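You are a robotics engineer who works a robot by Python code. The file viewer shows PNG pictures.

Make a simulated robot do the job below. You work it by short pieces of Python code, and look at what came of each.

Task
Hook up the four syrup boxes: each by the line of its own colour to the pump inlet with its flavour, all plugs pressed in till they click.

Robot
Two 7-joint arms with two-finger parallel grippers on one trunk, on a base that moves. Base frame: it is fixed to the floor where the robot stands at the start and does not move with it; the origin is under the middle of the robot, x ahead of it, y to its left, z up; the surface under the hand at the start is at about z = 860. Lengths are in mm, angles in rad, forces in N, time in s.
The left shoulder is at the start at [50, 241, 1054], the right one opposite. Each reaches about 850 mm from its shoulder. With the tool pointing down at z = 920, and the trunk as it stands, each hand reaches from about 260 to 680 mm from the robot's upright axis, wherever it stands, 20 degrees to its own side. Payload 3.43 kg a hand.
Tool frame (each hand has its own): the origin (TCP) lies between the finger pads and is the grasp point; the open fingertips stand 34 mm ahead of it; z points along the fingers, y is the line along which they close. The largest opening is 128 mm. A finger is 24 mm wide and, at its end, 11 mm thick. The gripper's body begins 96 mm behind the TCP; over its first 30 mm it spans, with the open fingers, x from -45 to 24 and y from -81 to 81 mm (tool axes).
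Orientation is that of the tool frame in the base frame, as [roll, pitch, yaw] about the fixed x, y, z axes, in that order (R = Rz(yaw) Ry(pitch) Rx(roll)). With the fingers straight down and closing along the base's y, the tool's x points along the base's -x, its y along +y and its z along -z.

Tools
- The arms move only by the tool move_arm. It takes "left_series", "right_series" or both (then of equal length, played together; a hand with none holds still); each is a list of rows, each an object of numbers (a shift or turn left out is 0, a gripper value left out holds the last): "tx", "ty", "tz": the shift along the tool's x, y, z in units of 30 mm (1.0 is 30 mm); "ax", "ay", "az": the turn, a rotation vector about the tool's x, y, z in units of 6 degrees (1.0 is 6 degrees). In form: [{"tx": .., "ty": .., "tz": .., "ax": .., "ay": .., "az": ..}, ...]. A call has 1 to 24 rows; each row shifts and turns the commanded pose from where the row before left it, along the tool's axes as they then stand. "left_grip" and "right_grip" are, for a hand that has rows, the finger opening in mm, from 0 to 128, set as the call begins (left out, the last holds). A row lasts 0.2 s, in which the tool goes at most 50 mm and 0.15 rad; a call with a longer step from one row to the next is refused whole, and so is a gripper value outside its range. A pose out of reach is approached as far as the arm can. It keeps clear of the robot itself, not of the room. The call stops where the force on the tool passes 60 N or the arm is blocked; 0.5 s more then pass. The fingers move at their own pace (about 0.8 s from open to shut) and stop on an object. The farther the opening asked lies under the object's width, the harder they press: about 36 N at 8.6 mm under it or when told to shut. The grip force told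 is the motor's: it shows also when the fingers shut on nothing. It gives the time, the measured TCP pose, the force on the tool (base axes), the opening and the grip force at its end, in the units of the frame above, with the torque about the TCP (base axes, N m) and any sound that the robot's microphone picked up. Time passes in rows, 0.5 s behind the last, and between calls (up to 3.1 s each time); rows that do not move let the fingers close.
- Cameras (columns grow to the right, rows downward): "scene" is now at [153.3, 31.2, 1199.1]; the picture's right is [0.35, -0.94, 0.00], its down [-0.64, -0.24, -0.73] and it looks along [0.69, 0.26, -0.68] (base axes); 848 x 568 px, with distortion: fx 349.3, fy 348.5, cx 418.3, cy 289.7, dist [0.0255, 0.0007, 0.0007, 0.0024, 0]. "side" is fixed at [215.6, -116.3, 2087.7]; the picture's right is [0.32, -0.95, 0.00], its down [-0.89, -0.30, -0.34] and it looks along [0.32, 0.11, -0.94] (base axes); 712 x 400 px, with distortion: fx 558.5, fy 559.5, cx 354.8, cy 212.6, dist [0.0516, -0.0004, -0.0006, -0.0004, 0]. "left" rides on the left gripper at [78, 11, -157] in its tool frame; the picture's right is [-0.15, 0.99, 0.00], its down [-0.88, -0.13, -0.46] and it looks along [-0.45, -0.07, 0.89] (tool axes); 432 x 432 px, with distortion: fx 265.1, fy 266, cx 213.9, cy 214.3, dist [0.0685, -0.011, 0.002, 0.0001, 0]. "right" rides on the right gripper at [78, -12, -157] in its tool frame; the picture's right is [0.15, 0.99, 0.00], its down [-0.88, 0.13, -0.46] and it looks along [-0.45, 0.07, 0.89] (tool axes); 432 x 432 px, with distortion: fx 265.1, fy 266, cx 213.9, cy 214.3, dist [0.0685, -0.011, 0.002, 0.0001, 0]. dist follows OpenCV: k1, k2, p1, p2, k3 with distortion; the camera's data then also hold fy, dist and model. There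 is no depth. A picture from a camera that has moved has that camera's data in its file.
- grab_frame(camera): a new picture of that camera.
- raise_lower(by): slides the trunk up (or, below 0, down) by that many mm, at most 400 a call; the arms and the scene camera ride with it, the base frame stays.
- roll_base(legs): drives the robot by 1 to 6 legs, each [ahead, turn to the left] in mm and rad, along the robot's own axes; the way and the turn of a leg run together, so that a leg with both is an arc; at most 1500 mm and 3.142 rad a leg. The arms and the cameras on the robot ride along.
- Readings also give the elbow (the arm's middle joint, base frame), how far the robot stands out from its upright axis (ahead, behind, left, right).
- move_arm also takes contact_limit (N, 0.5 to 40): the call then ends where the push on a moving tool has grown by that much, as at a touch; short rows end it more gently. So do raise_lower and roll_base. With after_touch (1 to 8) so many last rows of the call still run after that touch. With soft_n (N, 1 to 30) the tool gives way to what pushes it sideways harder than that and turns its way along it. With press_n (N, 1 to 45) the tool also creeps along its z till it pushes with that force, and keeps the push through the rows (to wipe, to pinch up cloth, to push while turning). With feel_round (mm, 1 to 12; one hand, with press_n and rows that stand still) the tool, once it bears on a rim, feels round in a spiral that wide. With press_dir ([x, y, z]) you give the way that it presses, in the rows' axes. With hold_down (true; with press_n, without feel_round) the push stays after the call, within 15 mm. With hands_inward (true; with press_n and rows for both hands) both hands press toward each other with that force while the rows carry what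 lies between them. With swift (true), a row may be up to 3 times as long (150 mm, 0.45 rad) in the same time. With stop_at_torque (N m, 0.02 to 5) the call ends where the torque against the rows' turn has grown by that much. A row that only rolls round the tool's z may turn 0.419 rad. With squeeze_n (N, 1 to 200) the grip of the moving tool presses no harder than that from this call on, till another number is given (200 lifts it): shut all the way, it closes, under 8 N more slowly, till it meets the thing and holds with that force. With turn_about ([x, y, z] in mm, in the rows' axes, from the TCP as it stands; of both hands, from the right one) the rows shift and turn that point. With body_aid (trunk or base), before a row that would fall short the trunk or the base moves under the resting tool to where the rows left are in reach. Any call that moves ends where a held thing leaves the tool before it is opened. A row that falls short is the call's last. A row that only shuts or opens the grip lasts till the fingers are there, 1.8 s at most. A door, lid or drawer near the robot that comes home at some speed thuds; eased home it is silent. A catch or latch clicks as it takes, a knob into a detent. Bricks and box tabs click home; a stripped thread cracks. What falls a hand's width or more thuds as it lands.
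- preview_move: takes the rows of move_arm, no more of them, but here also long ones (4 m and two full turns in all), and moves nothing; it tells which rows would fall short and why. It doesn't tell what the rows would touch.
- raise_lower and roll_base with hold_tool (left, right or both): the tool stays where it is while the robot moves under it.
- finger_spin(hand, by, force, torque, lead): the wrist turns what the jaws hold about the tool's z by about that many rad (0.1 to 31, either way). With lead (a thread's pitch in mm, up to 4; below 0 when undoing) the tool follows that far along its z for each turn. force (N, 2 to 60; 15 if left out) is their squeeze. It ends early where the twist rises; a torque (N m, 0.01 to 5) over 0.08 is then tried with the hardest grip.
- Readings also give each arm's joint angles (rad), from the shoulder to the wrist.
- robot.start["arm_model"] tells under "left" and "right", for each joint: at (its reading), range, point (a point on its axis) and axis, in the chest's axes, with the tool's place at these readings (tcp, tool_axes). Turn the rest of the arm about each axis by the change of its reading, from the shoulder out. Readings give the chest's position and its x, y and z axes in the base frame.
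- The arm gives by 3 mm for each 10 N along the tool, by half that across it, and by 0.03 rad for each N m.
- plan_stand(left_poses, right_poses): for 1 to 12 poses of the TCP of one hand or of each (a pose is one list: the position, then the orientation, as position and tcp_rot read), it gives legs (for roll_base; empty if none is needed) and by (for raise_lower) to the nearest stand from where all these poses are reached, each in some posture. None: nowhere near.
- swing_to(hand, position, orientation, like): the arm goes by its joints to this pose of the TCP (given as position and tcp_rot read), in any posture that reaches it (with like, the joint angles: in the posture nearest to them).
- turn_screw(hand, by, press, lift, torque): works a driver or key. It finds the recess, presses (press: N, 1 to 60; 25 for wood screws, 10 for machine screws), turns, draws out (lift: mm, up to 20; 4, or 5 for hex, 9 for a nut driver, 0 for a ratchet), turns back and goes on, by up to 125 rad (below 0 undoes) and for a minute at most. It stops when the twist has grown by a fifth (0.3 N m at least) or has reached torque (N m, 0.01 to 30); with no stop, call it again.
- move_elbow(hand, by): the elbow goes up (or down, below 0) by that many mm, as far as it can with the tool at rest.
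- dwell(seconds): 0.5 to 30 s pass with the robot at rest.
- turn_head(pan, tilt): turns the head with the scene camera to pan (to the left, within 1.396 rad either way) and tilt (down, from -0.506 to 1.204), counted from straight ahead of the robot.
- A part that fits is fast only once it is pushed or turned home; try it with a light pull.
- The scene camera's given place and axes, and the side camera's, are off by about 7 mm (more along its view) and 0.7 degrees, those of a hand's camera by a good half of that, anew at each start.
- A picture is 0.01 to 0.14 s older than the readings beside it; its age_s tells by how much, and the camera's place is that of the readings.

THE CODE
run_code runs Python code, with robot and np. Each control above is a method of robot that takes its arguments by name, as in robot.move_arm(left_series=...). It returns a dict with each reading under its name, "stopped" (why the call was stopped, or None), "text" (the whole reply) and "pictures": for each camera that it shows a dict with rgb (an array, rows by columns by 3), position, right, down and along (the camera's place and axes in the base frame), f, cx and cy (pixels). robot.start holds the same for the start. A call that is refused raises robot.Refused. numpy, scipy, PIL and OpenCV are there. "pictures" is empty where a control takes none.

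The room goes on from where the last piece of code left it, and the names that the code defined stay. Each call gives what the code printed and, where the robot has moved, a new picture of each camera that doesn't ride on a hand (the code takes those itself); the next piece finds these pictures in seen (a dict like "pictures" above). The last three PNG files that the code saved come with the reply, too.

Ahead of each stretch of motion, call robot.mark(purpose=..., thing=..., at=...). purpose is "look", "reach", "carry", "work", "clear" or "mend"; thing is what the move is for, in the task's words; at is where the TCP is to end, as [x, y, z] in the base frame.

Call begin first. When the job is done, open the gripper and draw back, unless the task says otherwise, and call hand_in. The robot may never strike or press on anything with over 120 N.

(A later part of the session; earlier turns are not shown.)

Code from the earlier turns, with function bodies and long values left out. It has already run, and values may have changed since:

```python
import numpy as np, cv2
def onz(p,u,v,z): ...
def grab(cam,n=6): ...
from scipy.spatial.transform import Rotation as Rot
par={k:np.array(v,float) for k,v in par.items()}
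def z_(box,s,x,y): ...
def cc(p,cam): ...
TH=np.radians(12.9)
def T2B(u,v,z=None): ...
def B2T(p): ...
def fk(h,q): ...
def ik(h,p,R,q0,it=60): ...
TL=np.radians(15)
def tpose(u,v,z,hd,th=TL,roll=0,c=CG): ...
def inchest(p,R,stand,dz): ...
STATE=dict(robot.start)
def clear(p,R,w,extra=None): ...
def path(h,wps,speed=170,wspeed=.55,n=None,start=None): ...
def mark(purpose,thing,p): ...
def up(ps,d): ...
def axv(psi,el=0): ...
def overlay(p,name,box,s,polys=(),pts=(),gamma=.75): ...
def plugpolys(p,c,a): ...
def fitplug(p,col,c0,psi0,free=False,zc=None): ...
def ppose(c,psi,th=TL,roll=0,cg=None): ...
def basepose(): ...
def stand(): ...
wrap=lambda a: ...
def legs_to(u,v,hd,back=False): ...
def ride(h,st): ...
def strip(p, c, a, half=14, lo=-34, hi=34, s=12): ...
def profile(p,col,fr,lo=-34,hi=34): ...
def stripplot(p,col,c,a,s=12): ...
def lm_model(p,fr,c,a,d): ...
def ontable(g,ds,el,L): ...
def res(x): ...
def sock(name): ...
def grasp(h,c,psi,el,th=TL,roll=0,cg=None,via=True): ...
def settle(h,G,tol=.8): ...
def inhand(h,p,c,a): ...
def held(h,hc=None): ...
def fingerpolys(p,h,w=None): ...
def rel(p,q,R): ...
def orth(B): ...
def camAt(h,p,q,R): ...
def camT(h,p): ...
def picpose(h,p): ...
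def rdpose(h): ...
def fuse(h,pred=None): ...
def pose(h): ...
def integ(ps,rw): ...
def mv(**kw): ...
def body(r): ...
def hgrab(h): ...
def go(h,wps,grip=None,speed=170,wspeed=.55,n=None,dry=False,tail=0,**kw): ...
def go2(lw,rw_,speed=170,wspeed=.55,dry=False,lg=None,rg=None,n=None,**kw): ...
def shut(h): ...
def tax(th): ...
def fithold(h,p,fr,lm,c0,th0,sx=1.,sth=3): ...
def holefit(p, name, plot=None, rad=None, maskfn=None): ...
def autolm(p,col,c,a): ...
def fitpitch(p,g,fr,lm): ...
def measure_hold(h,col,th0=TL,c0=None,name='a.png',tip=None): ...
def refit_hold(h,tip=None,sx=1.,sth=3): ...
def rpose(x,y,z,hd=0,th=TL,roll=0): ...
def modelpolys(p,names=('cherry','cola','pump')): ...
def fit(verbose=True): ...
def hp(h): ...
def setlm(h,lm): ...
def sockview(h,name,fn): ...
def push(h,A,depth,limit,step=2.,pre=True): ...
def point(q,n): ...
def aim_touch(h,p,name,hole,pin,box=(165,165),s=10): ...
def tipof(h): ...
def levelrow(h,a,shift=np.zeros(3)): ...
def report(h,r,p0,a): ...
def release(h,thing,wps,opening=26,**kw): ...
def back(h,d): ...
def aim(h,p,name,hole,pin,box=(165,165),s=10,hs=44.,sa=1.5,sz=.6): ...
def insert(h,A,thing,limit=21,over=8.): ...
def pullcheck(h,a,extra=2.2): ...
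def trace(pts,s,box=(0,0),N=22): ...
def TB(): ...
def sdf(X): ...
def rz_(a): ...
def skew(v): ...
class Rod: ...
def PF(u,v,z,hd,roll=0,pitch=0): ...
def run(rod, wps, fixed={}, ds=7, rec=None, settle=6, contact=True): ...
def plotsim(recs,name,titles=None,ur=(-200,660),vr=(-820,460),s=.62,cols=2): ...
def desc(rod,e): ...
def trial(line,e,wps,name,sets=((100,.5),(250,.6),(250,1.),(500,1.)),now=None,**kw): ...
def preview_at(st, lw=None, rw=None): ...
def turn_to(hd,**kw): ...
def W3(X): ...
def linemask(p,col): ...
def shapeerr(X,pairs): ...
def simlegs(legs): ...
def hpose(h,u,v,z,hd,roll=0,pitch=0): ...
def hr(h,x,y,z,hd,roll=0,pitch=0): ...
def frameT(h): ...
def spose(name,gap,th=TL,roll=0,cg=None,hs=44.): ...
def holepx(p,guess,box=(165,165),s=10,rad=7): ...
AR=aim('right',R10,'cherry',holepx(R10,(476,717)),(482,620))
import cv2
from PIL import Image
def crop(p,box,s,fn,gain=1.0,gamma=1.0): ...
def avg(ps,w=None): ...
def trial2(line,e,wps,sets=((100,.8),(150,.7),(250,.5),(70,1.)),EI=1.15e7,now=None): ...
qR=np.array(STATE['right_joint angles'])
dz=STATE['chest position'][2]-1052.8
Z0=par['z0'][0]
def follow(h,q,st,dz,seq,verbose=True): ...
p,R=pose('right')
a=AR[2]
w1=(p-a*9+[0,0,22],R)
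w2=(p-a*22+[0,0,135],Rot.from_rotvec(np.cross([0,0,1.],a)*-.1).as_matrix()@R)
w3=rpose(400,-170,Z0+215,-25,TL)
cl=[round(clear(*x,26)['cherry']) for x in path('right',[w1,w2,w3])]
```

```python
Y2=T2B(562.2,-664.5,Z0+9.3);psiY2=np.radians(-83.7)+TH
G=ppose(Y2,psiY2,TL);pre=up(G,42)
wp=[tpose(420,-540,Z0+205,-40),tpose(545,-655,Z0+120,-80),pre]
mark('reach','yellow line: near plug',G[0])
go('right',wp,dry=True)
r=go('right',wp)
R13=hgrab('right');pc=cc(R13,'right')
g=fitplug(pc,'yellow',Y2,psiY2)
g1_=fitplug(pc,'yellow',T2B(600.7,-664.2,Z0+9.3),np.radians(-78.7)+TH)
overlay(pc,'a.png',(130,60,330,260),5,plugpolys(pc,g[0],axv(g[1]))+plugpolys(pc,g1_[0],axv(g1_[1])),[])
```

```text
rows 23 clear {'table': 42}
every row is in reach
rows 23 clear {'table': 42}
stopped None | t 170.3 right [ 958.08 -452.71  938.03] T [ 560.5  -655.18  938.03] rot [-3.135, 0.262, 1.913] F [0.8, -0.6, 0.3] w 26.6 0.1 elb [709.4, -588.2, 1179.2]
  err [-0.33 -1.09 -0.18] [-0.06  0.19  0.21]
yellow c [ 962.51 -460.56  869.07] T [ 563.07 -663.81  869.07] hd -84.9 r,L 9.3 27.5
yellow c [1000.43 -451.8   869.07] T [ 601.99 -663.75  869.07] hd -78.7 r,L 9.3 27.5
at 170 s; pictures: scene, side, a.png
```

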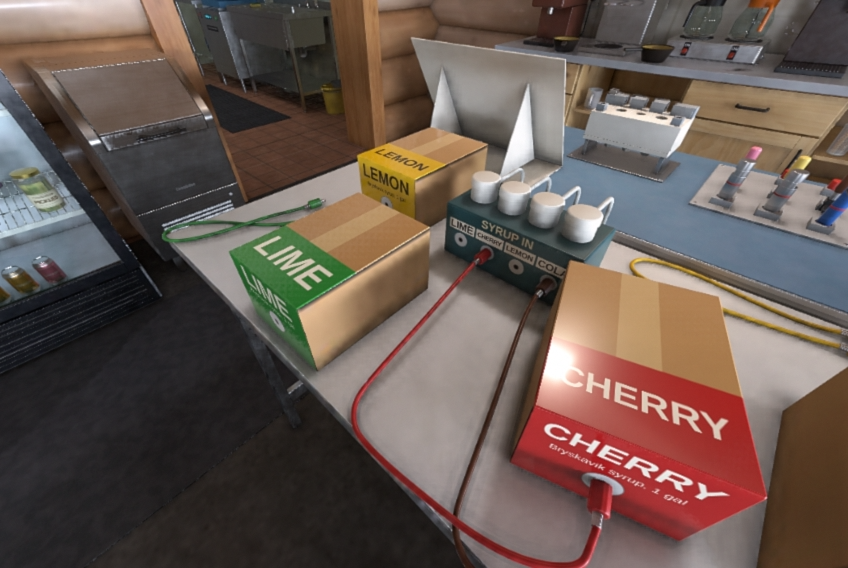

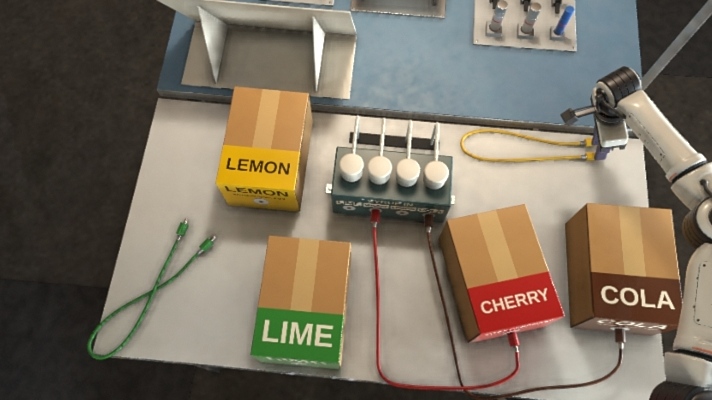

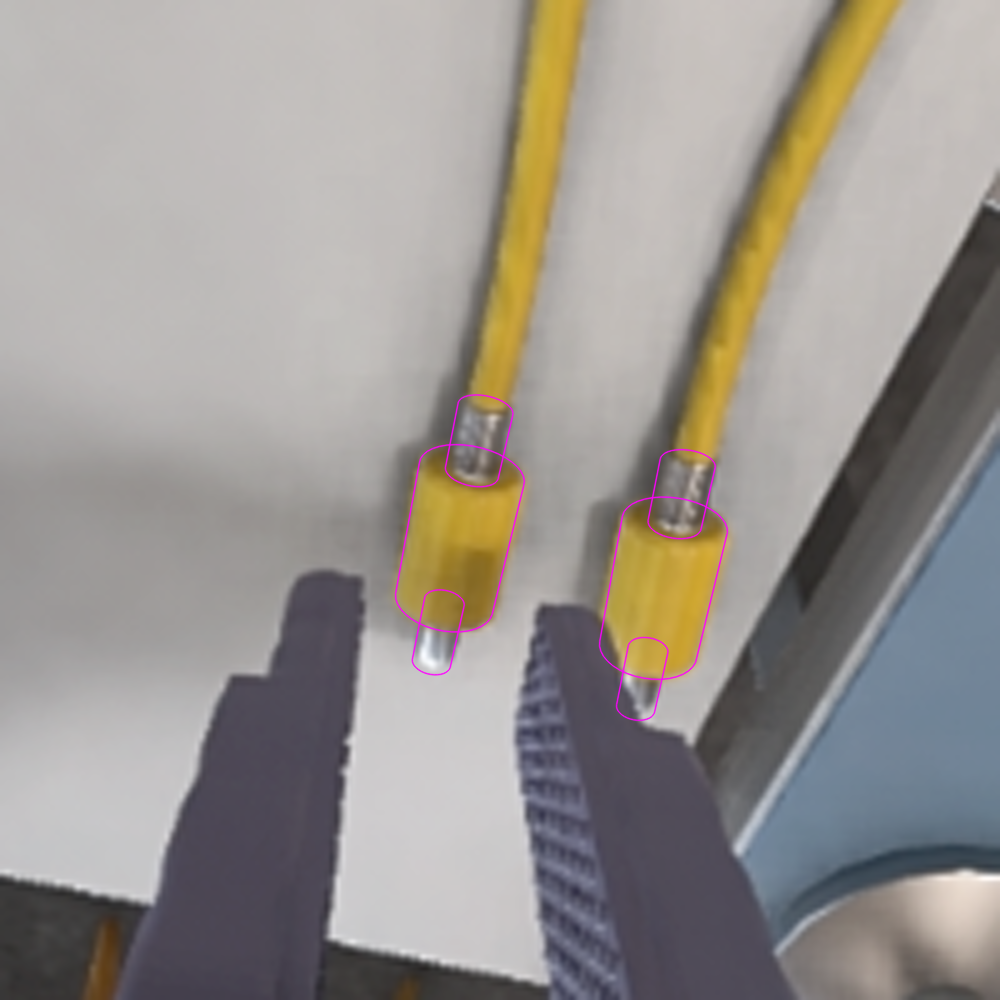

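```python
G=grasp('right',g[0],g[1],0.)
R14=hgrab('right');pc=cc(R14,'right');g2_=fitplug(pc,'yellow',g[0],g[1])
p_,R_=pose('right');print('plug in tool',R_.T@(g2_[0]-p_))
r=shut('right')
measure_hold('right','yellow',TL,R_.T@(g2_[0]-p_)*[1,0,1],name='b.png')
R15=hgrab('right');pc=cc(R15,'right');overlay(pc,'a.png',(165,140,270,260),8,plugpolys(pc,*held('right')),[])
```

```text
rows 4 clear {'table': 0}
stopped None | t 171.5 right [ 958.58 -450.31  896.84] T [ 561.53 -652.95  896.84] rot [-3.14, 0.265, 1.882] F [-0.3, 0.0, -0.6] w 26.6 0.2 elb [707.6, -581.2, 1163.0]
  err [-0.72  0.38  0.63] [-0.13 -0.   -0.12]
yellow c [ 962.61 -461.69  869.07] T [ 562.91 -664.94  869.07] hd -85.6 r,L 9.3 27.5
plug in tool [-4.4   0.35 29.96]
stopped None | t 172.2 right [ 958.33 -450.12  897.02] T [ 561.33 -652.71  897.02] rot [-3.14, 0.265, 1.882] F [0.3, -0.6, -0.7] w 17.3 35.8 elb [707.6, -581.2, 1163.0]
  > left_mean force: [-0.14, -0.01, 0.01]
  > right_mean force: [0.06, 0.1, -0.14]
model [-25.46 -10.88  -6.85  20.6   26.85] found [-26.75 -11.25    nan  20.15    nan]
right hold [-4.09 30.04] tilt 13.7 [ 0.94 -1.3   0.42]
at 172 s; pictures: scene, side, b.png, a.png
```

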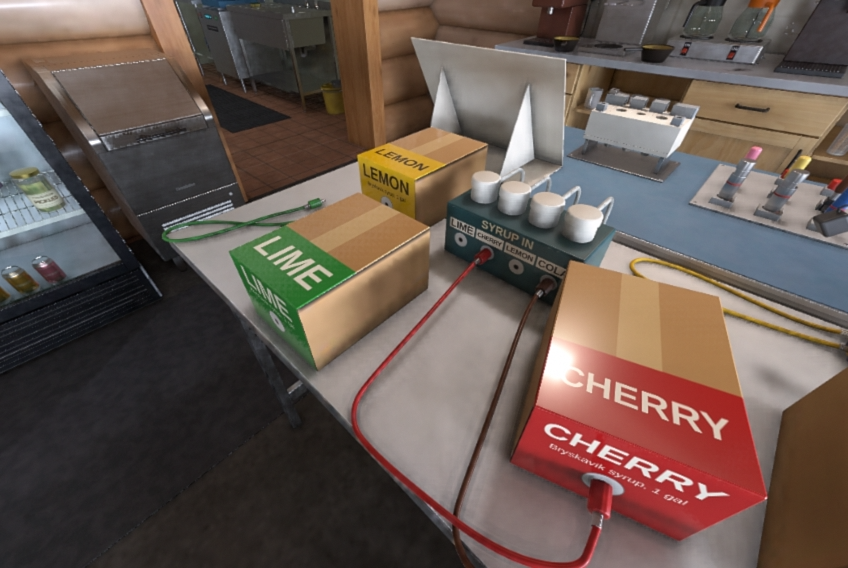

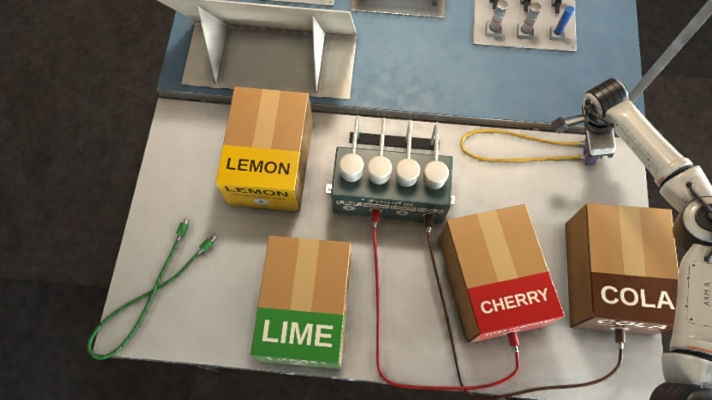

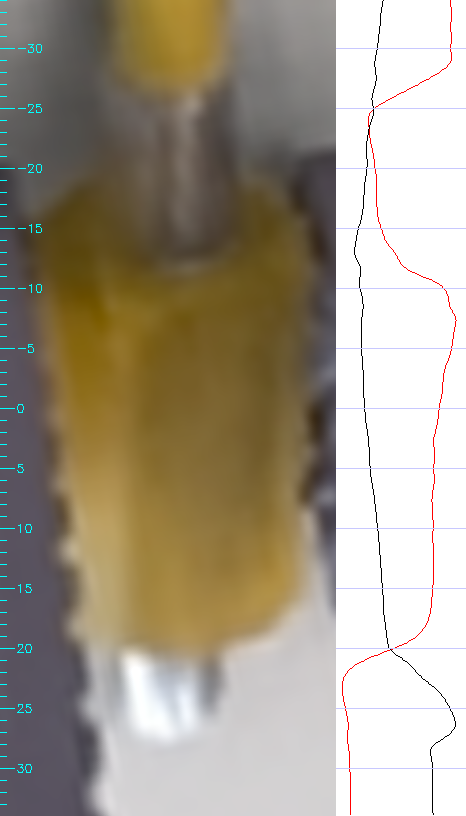

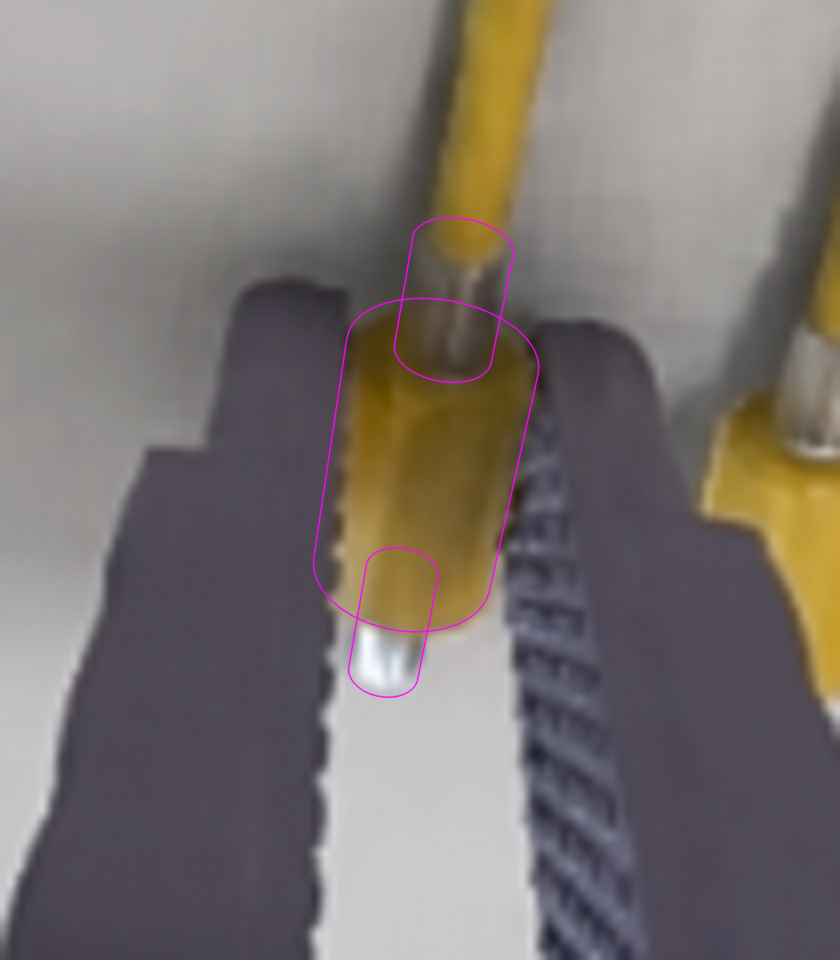

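```python
qR=np.array(STATE['right_joint angles']);st0=stand()
H=lambda u,v,z,hd,roll=0,pitch=0:hpose('right',u,v,Z0+z,hd,roll,pitch)
lead=[H(550,-650,70,-85),H(450,-625,190,-95,-8,-5)]
for name,hold in {'a':H(215,-635,178,-118,-15,-12),'b':H(230,-640,178,-115,-22,-15),'c':H(200,-625,178,-122,-10,-18)}.items():
    print(name,'wrist',B2T(hold[0]-hold[1][:,2]*236),'clear',{k:round(v) for k,v in clear(*hold,18).items() if v<80})
    q,_,_=follow('right',qR,tuple(st0.round()),dz,lead+[hold])
    for hd in(20,0,-20,-35,-42):
        q,_,_=follow('right',q,(-216,-529,hd),dz,[hold])
    for hd in(42.7,-35,-42): preview_at((-216,-529,hd),rw=(lead if hd>0 else [hr('right',450,-300,Z0+200,-90)] if 0 else [])+[hold])
```

```text
a wrist [ 159.96 -591.98 1294.5 ] clear {'cola': 40}
right (np.float64(-216.0), np.float64(-529.0), np.float64(43.0)) err 4.7 4.7 [ 2.95  1.38 -2.32  2.46 -1.15  1.99  0.67] reach 242
right (-216, -529, 20) err 0.0 0.0 [ 2.58  0.77 -2.18  2.16 -1.14  1.51  0.4 ] reach 322
right (-216, -529, 0) err 0.0 0.0 [ 2.38  0.36 -2.01  1.85 -1.12  1.4   0.2 ] reach 400
right (-216, -529, -20) err 0.0 0.0 [ 2.26 -0.02 -1.87  1.5  -1.11  1.39 -0.04] reach 473
right (-216, -529, -35) err 0.0 0.0 [ 2.22 -0.31 -1.78  1.23 -1.11  1.41 -0.23] reach 522
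right (-216, -529, -42) err 28.7 28.7 [ 2.16 -0.38 -1.67  1.13 -1.2   1.45 -0.26] reach 543
(-216, -529, 42.7) every row is in reach
(-216, -529, -35) right hand would fall short: row 20 (row 20: the arm would meet the robot's body; short by 6.0 mm and 0.0 rad; no clear posture reaches the last pose from here; it does with the tool turned by [-0.087, 0.244, 0.035] rad about the base axes; with body_aid the robot looks for a place from which the rows are in reach)
(-216, -529, -42) right hand would fall short: row 18, 19, 20 (row 18: the arm would meet the robot's body; short by 6.0 mm and 0.0 rad; no clear posture reaches the last pose from here; it does with the tool turned by [0.087, 0.244, 0.07] rad about the base axes; with body_aid the robot looks for a place from which the rows are in reach)
b wrist [ 138.92 -599.5  1284.45] clear {'cola': 38}
right (np.float64(-216.0), np.float64(-529.0), np.float64(43.0)) err 17.0 17.0 [ 2.95  1.37 -2.32  2.49 -1.25  1.99  0.61] reach 218
right (-216, -529, 20) err 0.0 0.0 [ 2.6   0.8  -2.18  2.25 -1.28  1.49  0.43] reach 298
right (-216, -529, 0) err 0.0 0.0 [ 2.4   0.4  -2.02  1.95 -1.27  1.33  0.24] reach 375
right (-216, -529, -20) err 0.0 0.0 [ 2.28  0.03 -1.87  1.62 -1.25  1.29  0.01] reach 449
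right (-216, -529, -35) err 0.0 0.0 [ 2.23 -0.24 -1.77  1.37 -1.24  1.28 -0.19] reach 498
right (-216, -529, -42) err 0.0 0.0 [ 2.21 -0.36 -1.73  1.25 -1.24  1.29 -0.28] reach 518
(-216, -529, 42.7) right hand would fall short: row 20 (row 20: joint 1, 4, 6 at its end (1 is at the shoulder); short by 8.0 mm and 0.017 rad; the last pose is in reach with the trunk moved by -50.0 mm; with body_aid the robot looks for a place from which the rows are in reach)
(-216, -529, -35) every row is in reach
(-216, -529, -42) right hand would fall short: row 19, 20 (row 19: the arm would meet the robot's body; short by 18.0 mm and 0.017 rad; no clear posture reaches the last pose from here; it does with the tool turned by [0.07, 0.227, 0.105] rad about the base axes; with body_aid the robot looks for a place from which the rows are in reach)
c wrist [ 152.56 -613.88 1299.33] clear {'cherry': 78, 'cola': 41}
right (np.float64(-216.0), np.float64(-529.0), np.float64(43.0)) err 4.1 4.1 [ 2.95  1.49 -2.22  2.49 -1.1   1.99  0.75] reach 234
right (-216, -529, 20) err 0.0 0.0 [ 2.6   0.87 -2.16  2.21 -1.11  1.46  0.46] reach 310
right (-216, -529, 0) err 0.0 0.0 [ 2.39  0.44 -2.    1.91 -1.07  1.32  0.25] reach 386
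right (-216, -529, -20) err 0.0 0.0 [ 2.26  0.06 -1.85  1.57 -1.05  1.32  0.01] reach 460
right (-216, -529, -35) err 0.0 0.0 [ 2.21 -0.23 -1.76  1.3  -1.04  1.35 -0.18] reach 510
right (-216, -529, -42) err 0.0 0.0 [ 2.2  -0.36 -1.71  1.17 -1.03  1.37 -0.28] reach 531
(-216, -529, 42.7) every row is in reach
(-216, -529, -35) every row is in reach
(-216, -529, -42) right hand would fall short: row 19, 20 (row 19: the arm would meet the robot's body; short by 15.0 mm and 0.017 rad; no clear posture reaches the last pose from here; it does with the tool turned by [-0.087, 0.244, 0.052] rad about the base axes; with body_aid the robot looks for a place from which the rows are in reach)
at 172 s; pictures: scene, side
```

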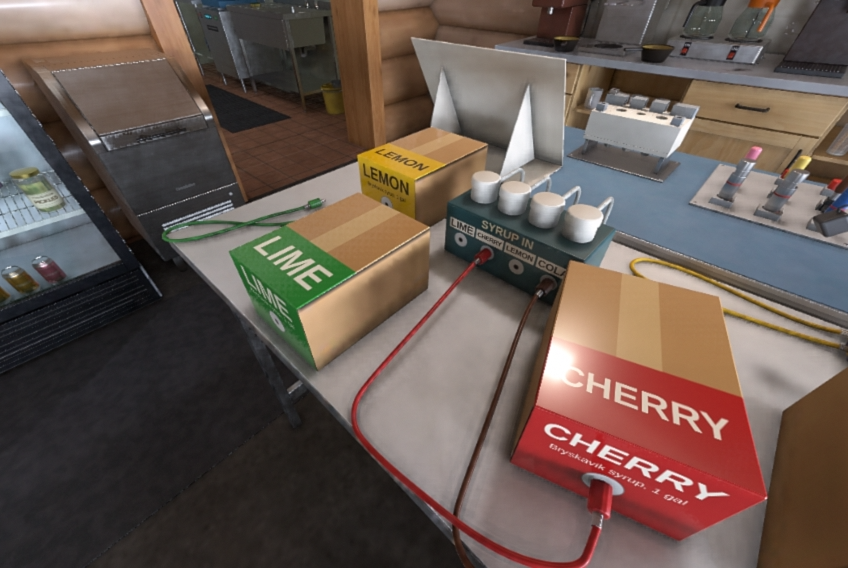

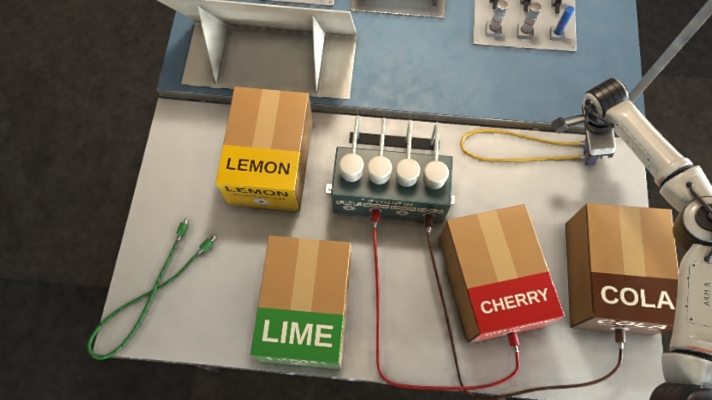

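```python
RECS=[];TT=[]
L0_=[PF(550,-650,70,-85),PF(450,-625,190,-95,-3,-5)]
cands={
'c':L0_+[PF(200,-625,178,-122,-10,-18)],
'd':L0_+[PF(225,-640,178,-120,-8,-20)],
'e':L0_+[PF(230,-630,190,-112,-8,-22)],
}
qL=np.array(STATE['left_joint angles'])
for k,w in cands.items():
    print(k);rc,tt,rods=trial2('yellow',-1,w,sets=((100,.8),(150,.7),(250,.5)));RECS+=rc;TT+=[k+' '+t for t in tt]
    for rod in rods:
        c,aa=rod.plug(0);hd=np.degrees(np.arctan2(aa[1],aa[0]))
        follow('left',qL,(-216,-529,-36),dz,[tpose(c[0],c[1],Z0+150,hd,np.radians(0)),tpose(c[0],c[1],Z0+c[2],hd,np.radians(0))])
plotsim(RECS,'a.png',TT,ur=(0,660),vr=(-850,-150),s=.62,cols=3)
```

```text
c
mp100 mu0.8 free [ 427. -650.   14.] hd -64 el -24
mp150 mu0.7 free [ 463. -636.   13.] hd -54 el -24
mp250 mu0.5 free [ 493. -631.   13.] hd -47 el -22
left (-216, -529, -36) err 0.0 0.0 [ 1.69  0.6  -1.83  1.11  1.74 -1.44 -0.  ] reach 540
left (-216, -529, -36) err 0.0 0.0 [ 1.66  0.57 -1.83  0.92  1.76 -1.46  0.02] reach 564
left (-216, -529, -36) err 0.0 0.0 [ 1.63  0.49 -1.82  0.69  1.77 -1.48 -0.01] reach 588
d
mp100 mu0.8 free [ 452. -653.   14.] hd -60 el -25
mp150 mu0.7 free [ 487. -640.   13.] hd -51 el -23
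mp250 mu0.5 free [ 504. -636.   13.] hd -47 el -22
left (-216, -529, -36) err 0.0 0.0 [ 1.66  0.54 -1.82  0.93  1.76 -1.46 -0.06] reach 564
left (-216, -529, -36) err 0.0 0.0 [ 1.63  0.47 -1.81  0.7   1.77 -1.48 -0.06] reach 587
left (-216, -529, -36) err 0.0 1.6 [ 1.61  0.41 -1.8   0.52  1.78 -1.5  -0.1 ] reach 600
e
mp100 mu0.8 free [ 417. -630.   16.] hd -65 el -29
mp150 mu0.7 free [ 451. -619.   15.] hd -55 el -28
mp250 mu0.5 free [ 473. -614.   14.] hd -50 el -26
left (-216, -529, -36) err 0.0 0.0 [ 1.71  0.69 -1.84  1.23  1.73 -1.44  0.01] reach 521
left (-216, -529, -36) err 0.0 0.0 [ 1.69  0.65 -1.84  1.07  1.75 -1.45  0.05] reach 546
left (-216, -529, -36) err 0.0 0.0 [ 1.67  0.62 -1.83  0.93  1.76 -1.46  0.05] reach 563
at 172 s; pictures: a.png
```

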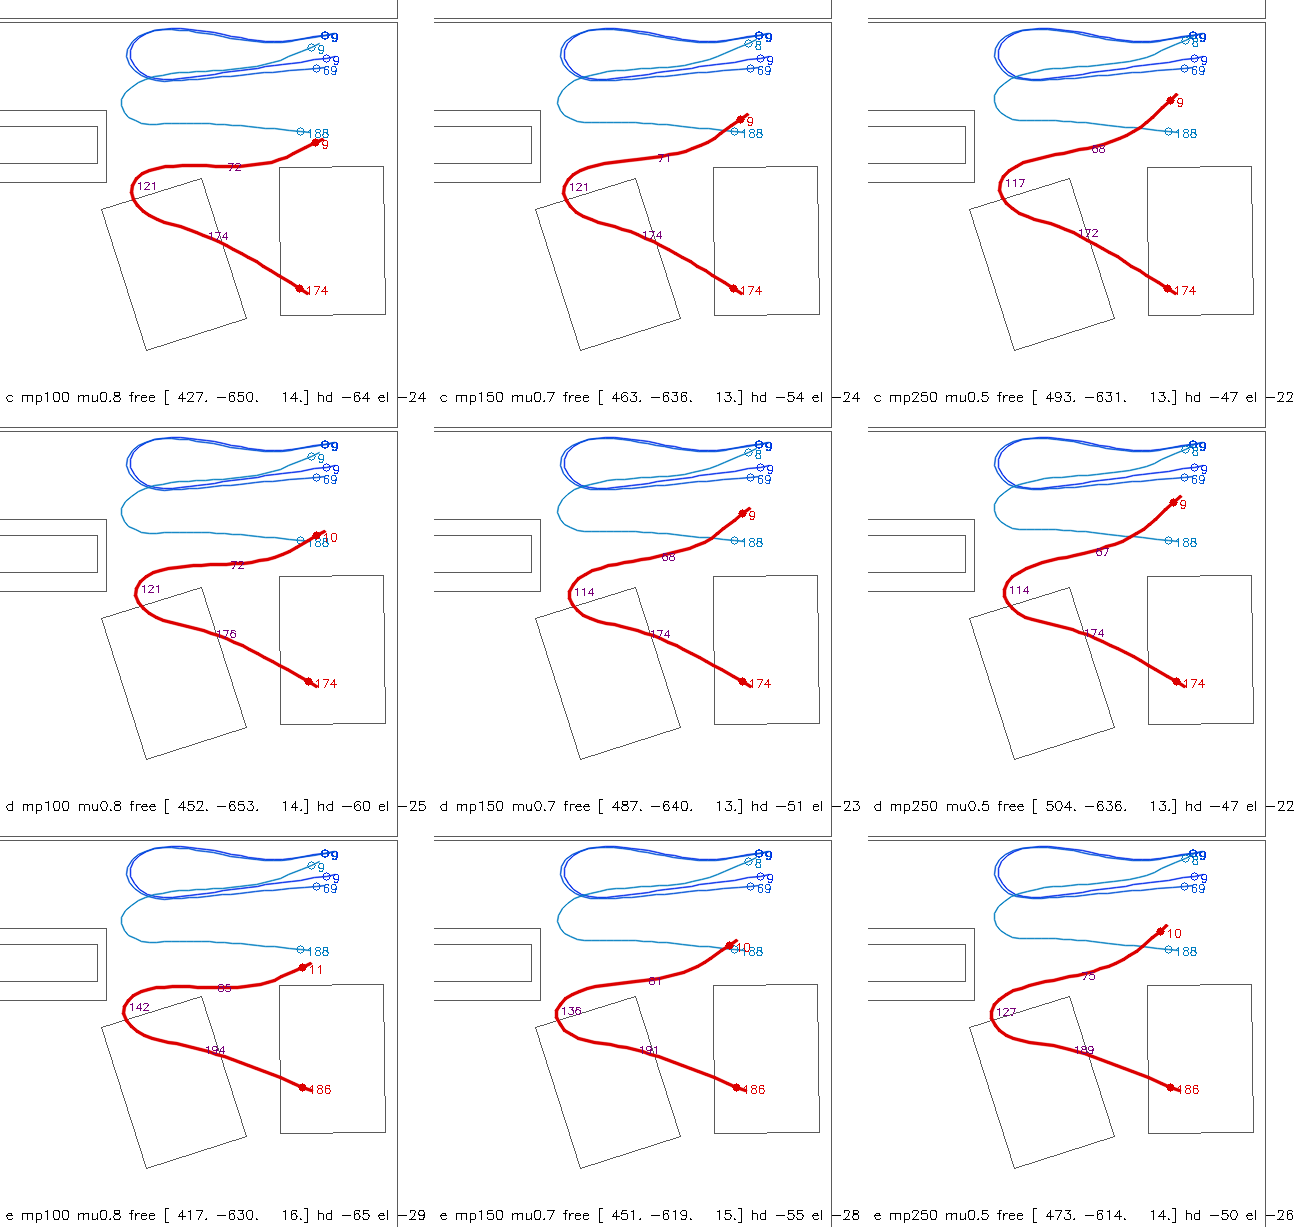

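```python
hold=H(215,-632,176,-120,-8,-18)
wp=[H(556,-658,55,-85),H(460,-628,180,-95,-3,-5),H(330,-625,185,-108,-6,-12),hold]
go('right',wp,dry=True);preview_at((-216,-529,-36),rw=[hold])
mark('carry','yellow line: near plug',hold[0])
r=go('right',wp,speed=150)
S7=grab('side');crop(S7,(440,110,680,300),5,'a.png',1.1,.9)
```

```text
rows 18 clear {'table': 5, 'cola': 40}
right hand would fall short: row 16, 17 (row 16: joint 1, 6 at its end (1 is at the shoulder); short by 10.0 mm and 0.017 rad; another posture of the arm reaches the last pose; with body_aid the robot looks for a place from which the rows are in reach)
(-216, -529, -36) every row is in reach
rows 20 clear {'table': 5, 'cola': 40}
stopped None | t 176.2 right [ 659.44 -490.33 1068.17] T [ 261.   -625.17 1068.17] rot [3.009, -0.032, 1.36] F [0.0, -0.5, -0.9] w 17.3 35.9 elb [667.8, -756.9, 1164.6]
  > right hand out of reach, approached as far as the arm can: row 18 (row 18: joint 1, 6 at its end (1 is at the shoulder); short by 25.0 mm and 0.052 rad)
  err [46.79 13.92  2.44] [-2.16  1.07  4.37]
at 177 s; pictures: scene, side, a.png
```

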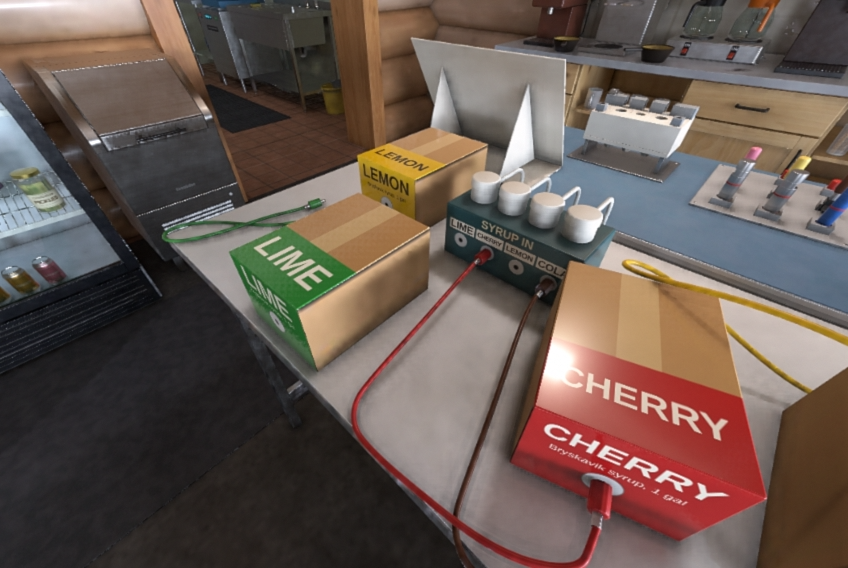

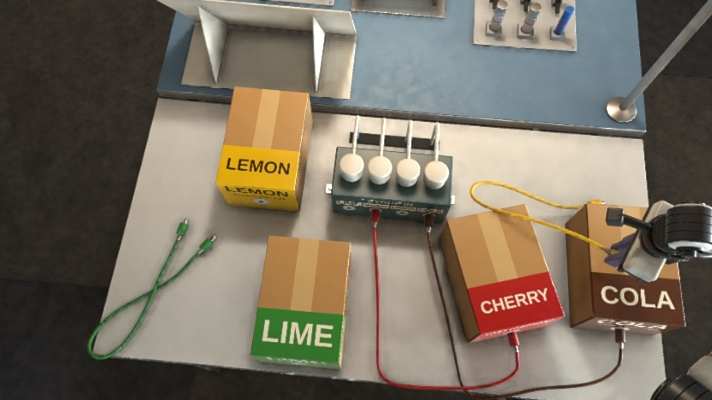

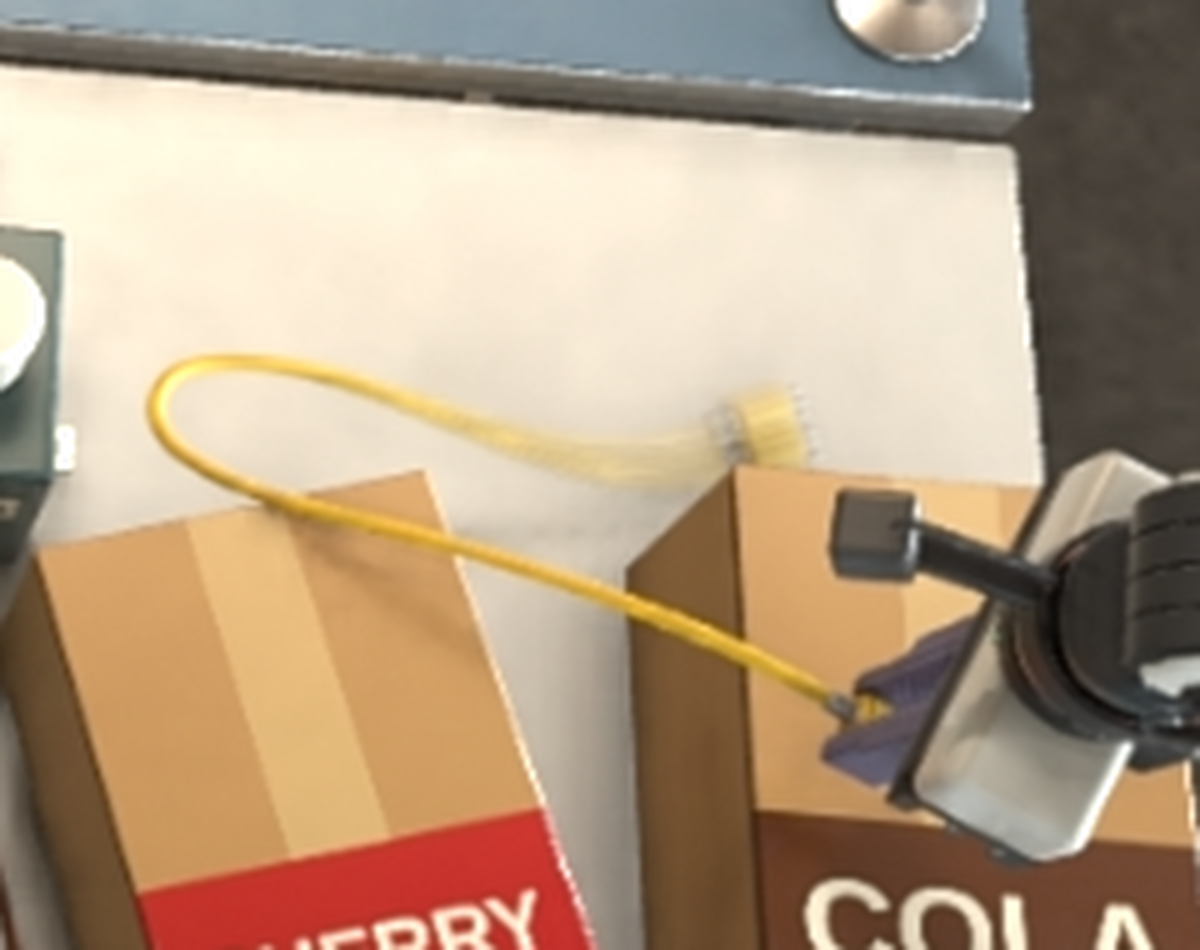

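```python
S7=grab('side');crop(S7,(440,110,680,300),5,'a.png',1.1,.9)
R16=hgrab('right');Image.fromarray(cv2.resize(R16['rgb'],None,fx=2.4,fy=2.4,interpolation=cv2.INTER_LANCZOS4)).save('b.png')
print(held('right'),B2T(held('right')[0]),STATE['right_joint angles'])
```

```text
(array([ 662.62, -494.2 , 1038.27]), array([-0.17, -0.95, -0.27])) [ 263.24 -629.66 1038.27] [2.637, 1.539, -2.032, 2.267, -1.279, 2.025, 0.367]
at 177 s; pictures: a.png, b.png
```

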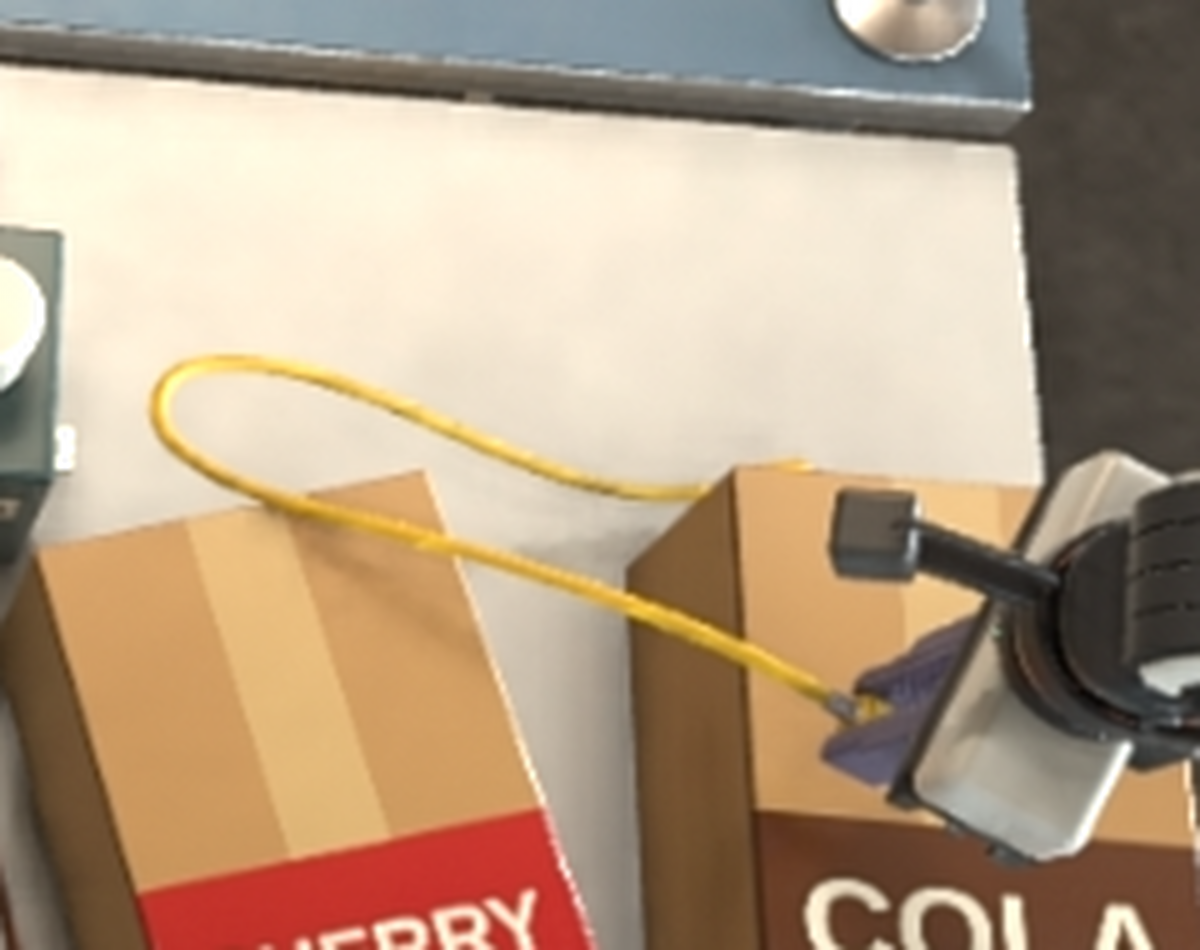

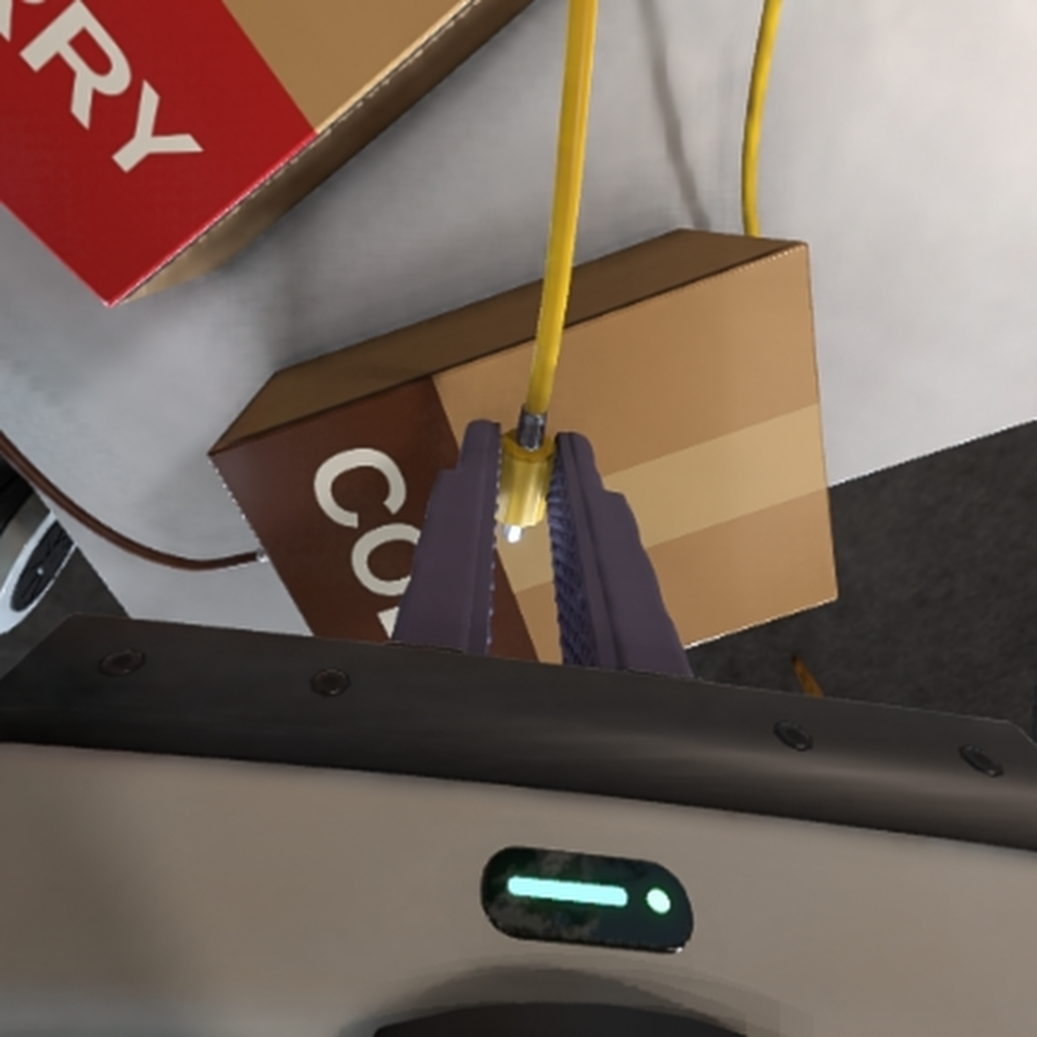

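```python
pc=cc(S7,'side');pr=cc(R16,'right')
for px,zs in [((790,463),(14,20)),((700,493),(10,20,30)),((640,492),(20,30,40)),((520,455),(40,60))]:
    print(px,[B2T(onz(pc,*z_((440,110),5,*px),Z0+z)).round() for z in zs])
for px,zs in [((752,235),(10,20,30)),((752,150),(20,30,40)),((772,5),(40,60))]:
    print('R',px,[B2T(onz(pr,(px[0]+.5)/2.4-.5,(px[1]+.5)/2.4-.5,Z0+z)).round() for z in zs])
print([B2T(point(par,('cola',i,j,0))).round() for i,j in((1,1),(1,-1))])
print('box top corner',B2T(onz(pc,*z_((440,110),5,735,467),Z0+128.4)),B2T(onz(pr,806/2.4,243/2.4,Z0+128.4)))
crop(S7,(570,185,620,220),20,'a.png',1.0,1.)
```

```text
(790, 463) [array([ 443., -670.,  874.]), array([ 441., -667.,  880.])]
(700, 493) [array([ 426., -630.,  870.]), array([ 422., -626.,  880.]), array([ 418., -622.,  890.])]
(640, 492) [array([ 420., -599.,  880.]), array([ 416., -596.,  890.]), array([ 412., -592.,  900.])]
(520, 455) [array([ 425., -539.,  900.]), array([ 416., -533.,  920.])]
R (752, 235) [array([ 425., -614.,  870.]), array([ 420., -612.,  880.]), array([ 416., -610.,  890.])]
R (752, 150) [array([ 424., -574.,  880.]), array([ 420., -573.,  890.]), array([ 415., -572.,  900.])]
R (772, 5) [array([ 429., -522.,  900.]), array([ 418., -523.,  920.])]
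[array([ 390., -599.,  860.]), array([ 392., -768.,  860.])]
box top corner [ 389.51 -598.92  988.17] [ 390.53 -600.28  988.17]
at 177 s; pictures: a.png
```

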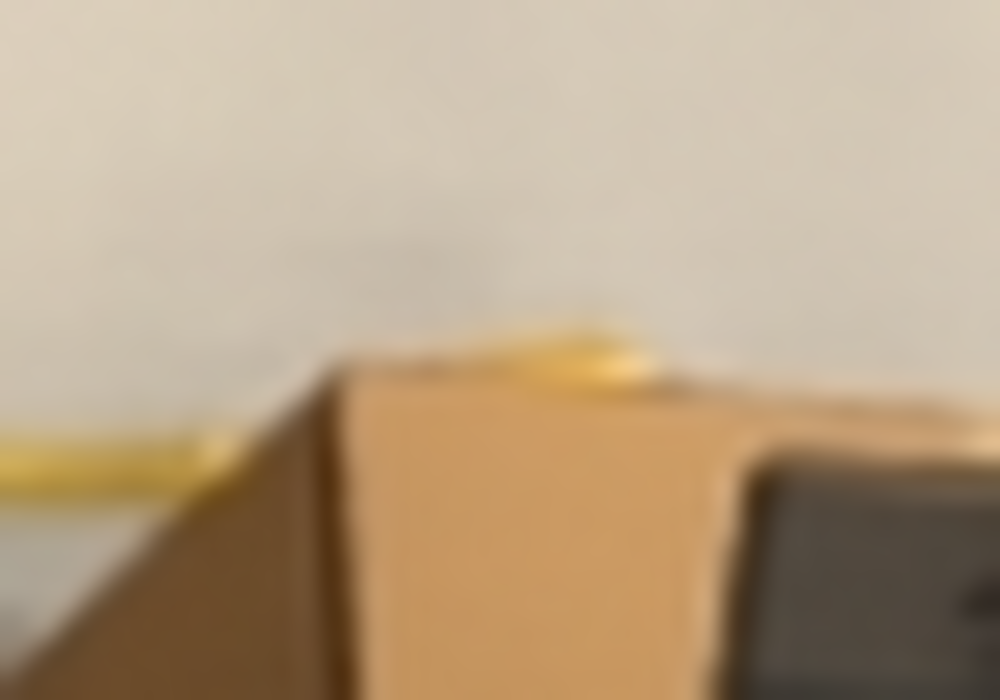

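```python
Y1=T2B(431,-660,Z0+11);psiY1=np.radians(-77)+TH
for hd in(-28,-31,-34):
    st=(-216,-529,hd)
    preview_at(st,rw=[pose('right')])
    GL=ppose(Y1,psiY1,np.radians(0),np.radians(3))
    preview_at(st,lw=[up(GL,160),GL])
    follow('left',qL,st,dz,[up(GL,160),GL])
print({k:round(v,1) for k,v in clear(*GL,26).items()})
for th in(-3,0,3):
  for ro in(0,3,6): print(th,ro,{k:round(v,1) for k,v in clear(*ppose(Y1,psiY1,np.radians(th),np.radians(ro)),26).items() if v<30})
print('left rides to',B2T(ride('left',(-216,-529,-31))))
```

```text
(-216, -529, -28) every row is in reach
(-216, -529, -28) every row is in reach
left (-216, -529, -28) err 0.0 0.0 [ 1.61  0.23 -1.78  0.62  1.8  -1.51 -0.48] reach 593
(-216, -529, -31) right hand would fall short: row 19, 20 (row 19: the arm would meet the robot's body; short by 11.0 mm and 0.017 rad; no clear posture reaches the last pose from here; it does with the base 100.0 mm ahead and 0.0 to the left; it does with the tool turned by [0.122, 0.227, 0.035] rad about the base axes; with body_aid the robot looks for a place from which the rows are in reach)
(-216, -529, -31) every row is in reach
left (-216, -529, -31) err 0.0 0.0 [ 1.63  0.36 -1.79  0.77  1.8  -1.5  -0.41] reach 580
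(-216, -529, -34) right hand would fall short: row 18, 19, 20 (row 18: the arm would meet the robot's body; short by 10.0 mm and 0.017 rad; no clear posture reaches the last pose from here; it does with the tool turned by [0.105, 0.227, 0.035] rad about the base axes; with body_aid the robot looks for a place from which the rows are in reach)
(-216, -529, -34) every row is in reach
left (-216, -529, -34) err 0.0 0.0 [ 1.64  0.47 -1.79  0.89  1.79 -1.48 -0.35] reach 568
{'table': np.float64(4.6), 'lime': 468.9, 'lemon': 565.0, 'cherry': 104.5, 'cola': 2.6, 'pump': 239.7, 'heads': 239.4}
-3 0 {'table': np.float64(5.4), 'cola': -0.8}
-3 3 {'table': np.float64(4.1), 'cola': 3.6}
-3 6 {'table': np.float64(2.9), 'cola': 8.0}
0 0 {'table': np.float64(5.9), 'cola': -1.7}
0 3 {'table': np.float64(4.6), 'cola': 2.6}
0 6 {'table': np.float64(3.3), 'cola': 6.9}
3 0 {'table': np.float64(5.1), 'cola': -3.0}
3 3 {'table': np.float64(3.8), 'cola': 1.6}
3 6 {'table': np.float64(2.5), 'cola': 5.9}
left rides to [ 398.98 -409.22 1157.06]
at 177 s; pictures: scene, side
```

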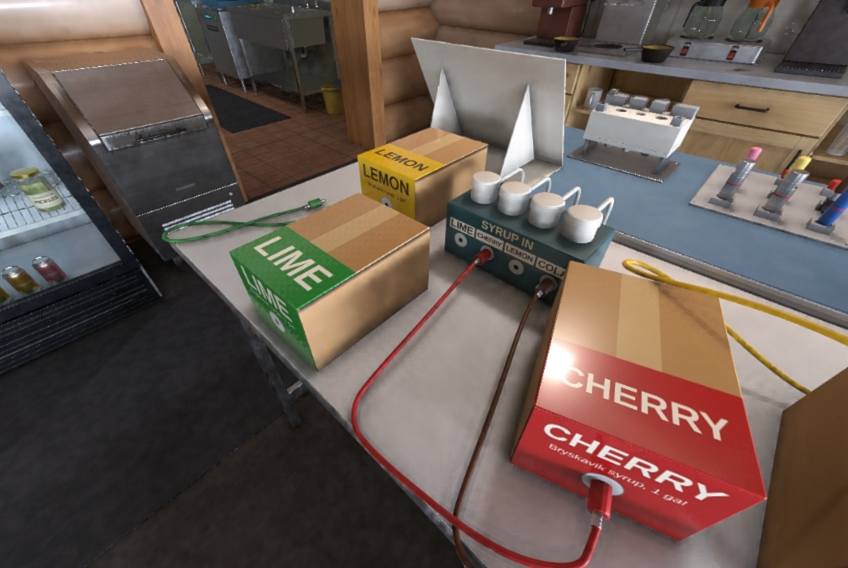

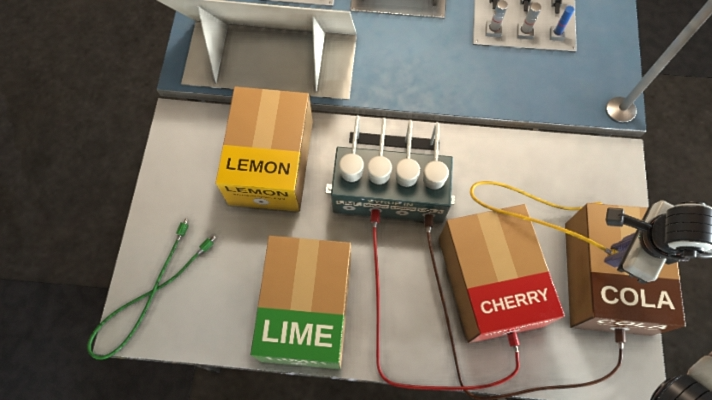

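```python
import copy
RECS=[];TT=[]
done=[PF(556,-658,55,-85),PF(460,-628,180,-95,-3,-5),PF(330,-625,185,-108,-6,-12),PF(263,-630,178,-113,-7,-16)]
rc,tt,rods=trial2('yellow',-1,done,sets=((100,.3),(100,.5),(200,.25),(300,.2)))
RODS=rods
alts={'roll':PF(255,-632,178,-115,-25,-14),'roll+yaw':PF(250,-635,176,-128,-22,-14),'low':PF(250,-635,162,-122,-22,-8)}
for k,w in alts.items():
    for rod0,t in zip(rods,tt):
        rod=copy.deepcopy(rod0);rec=[rod.X()];run(rod,{-1:[w]},rec=rec);RECS.append(rec);TT.append(k+' '+t[:12]+desc(rod,0));print(TT[-1])
plotsim(RECS,'a.png',TT,ur=(100,660),vr=(-850,-150),s=.55,cols=4)
```

```text
mp100 mu0.3 free [ 401. -658.   13.] hd -81 el -23
mp100 mu0.5 free [ 427. -653.   13.] hd -73 el -23
mp200 mu0.25 free [ 431. -653.   13.] hd -72 el -22
mp300 mu0.2 free [ 456. -644.   12.] hd -65 el -21
roll mp100 mu0.3 [ 401. -658.   13.] hd -81 el -23
roll mp100 mu0.5 [ 416. -655.   13.] hd -76 el -23
roll mp200 mu0.25[ 420. -654.   13.] hd -75 el -23
roll mp300 mu0.2 [ 444. -647.   12.] hd -68 el -22
roll+yaw mp100 mu0.3 [ 400. -686.   13.] hd -89 el -23
roll+yaw mp100 mu0.5 [ 400. -685.   13.] hd -89 el -24
roll+yaw mp200 mu0.25[ 400. -686.   13.] hd -89 el -23
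roll+yaw mp300 mu0.2 [ 416. -690.   12.] hd -84 el -21
low mp100 mu0.3 [ 401. -667.   13.] hd -84 el -22
low mp100 mu0.5 [ 420. -658.   13.] hd -77 el -22
low mp200 mu0.25[ 420. -661.   12.] hd -78 el -21
low mp300 mu0.2 [ 441. -655.   12.] hd -72 el -21
at 177 s; pictures: a.png
```

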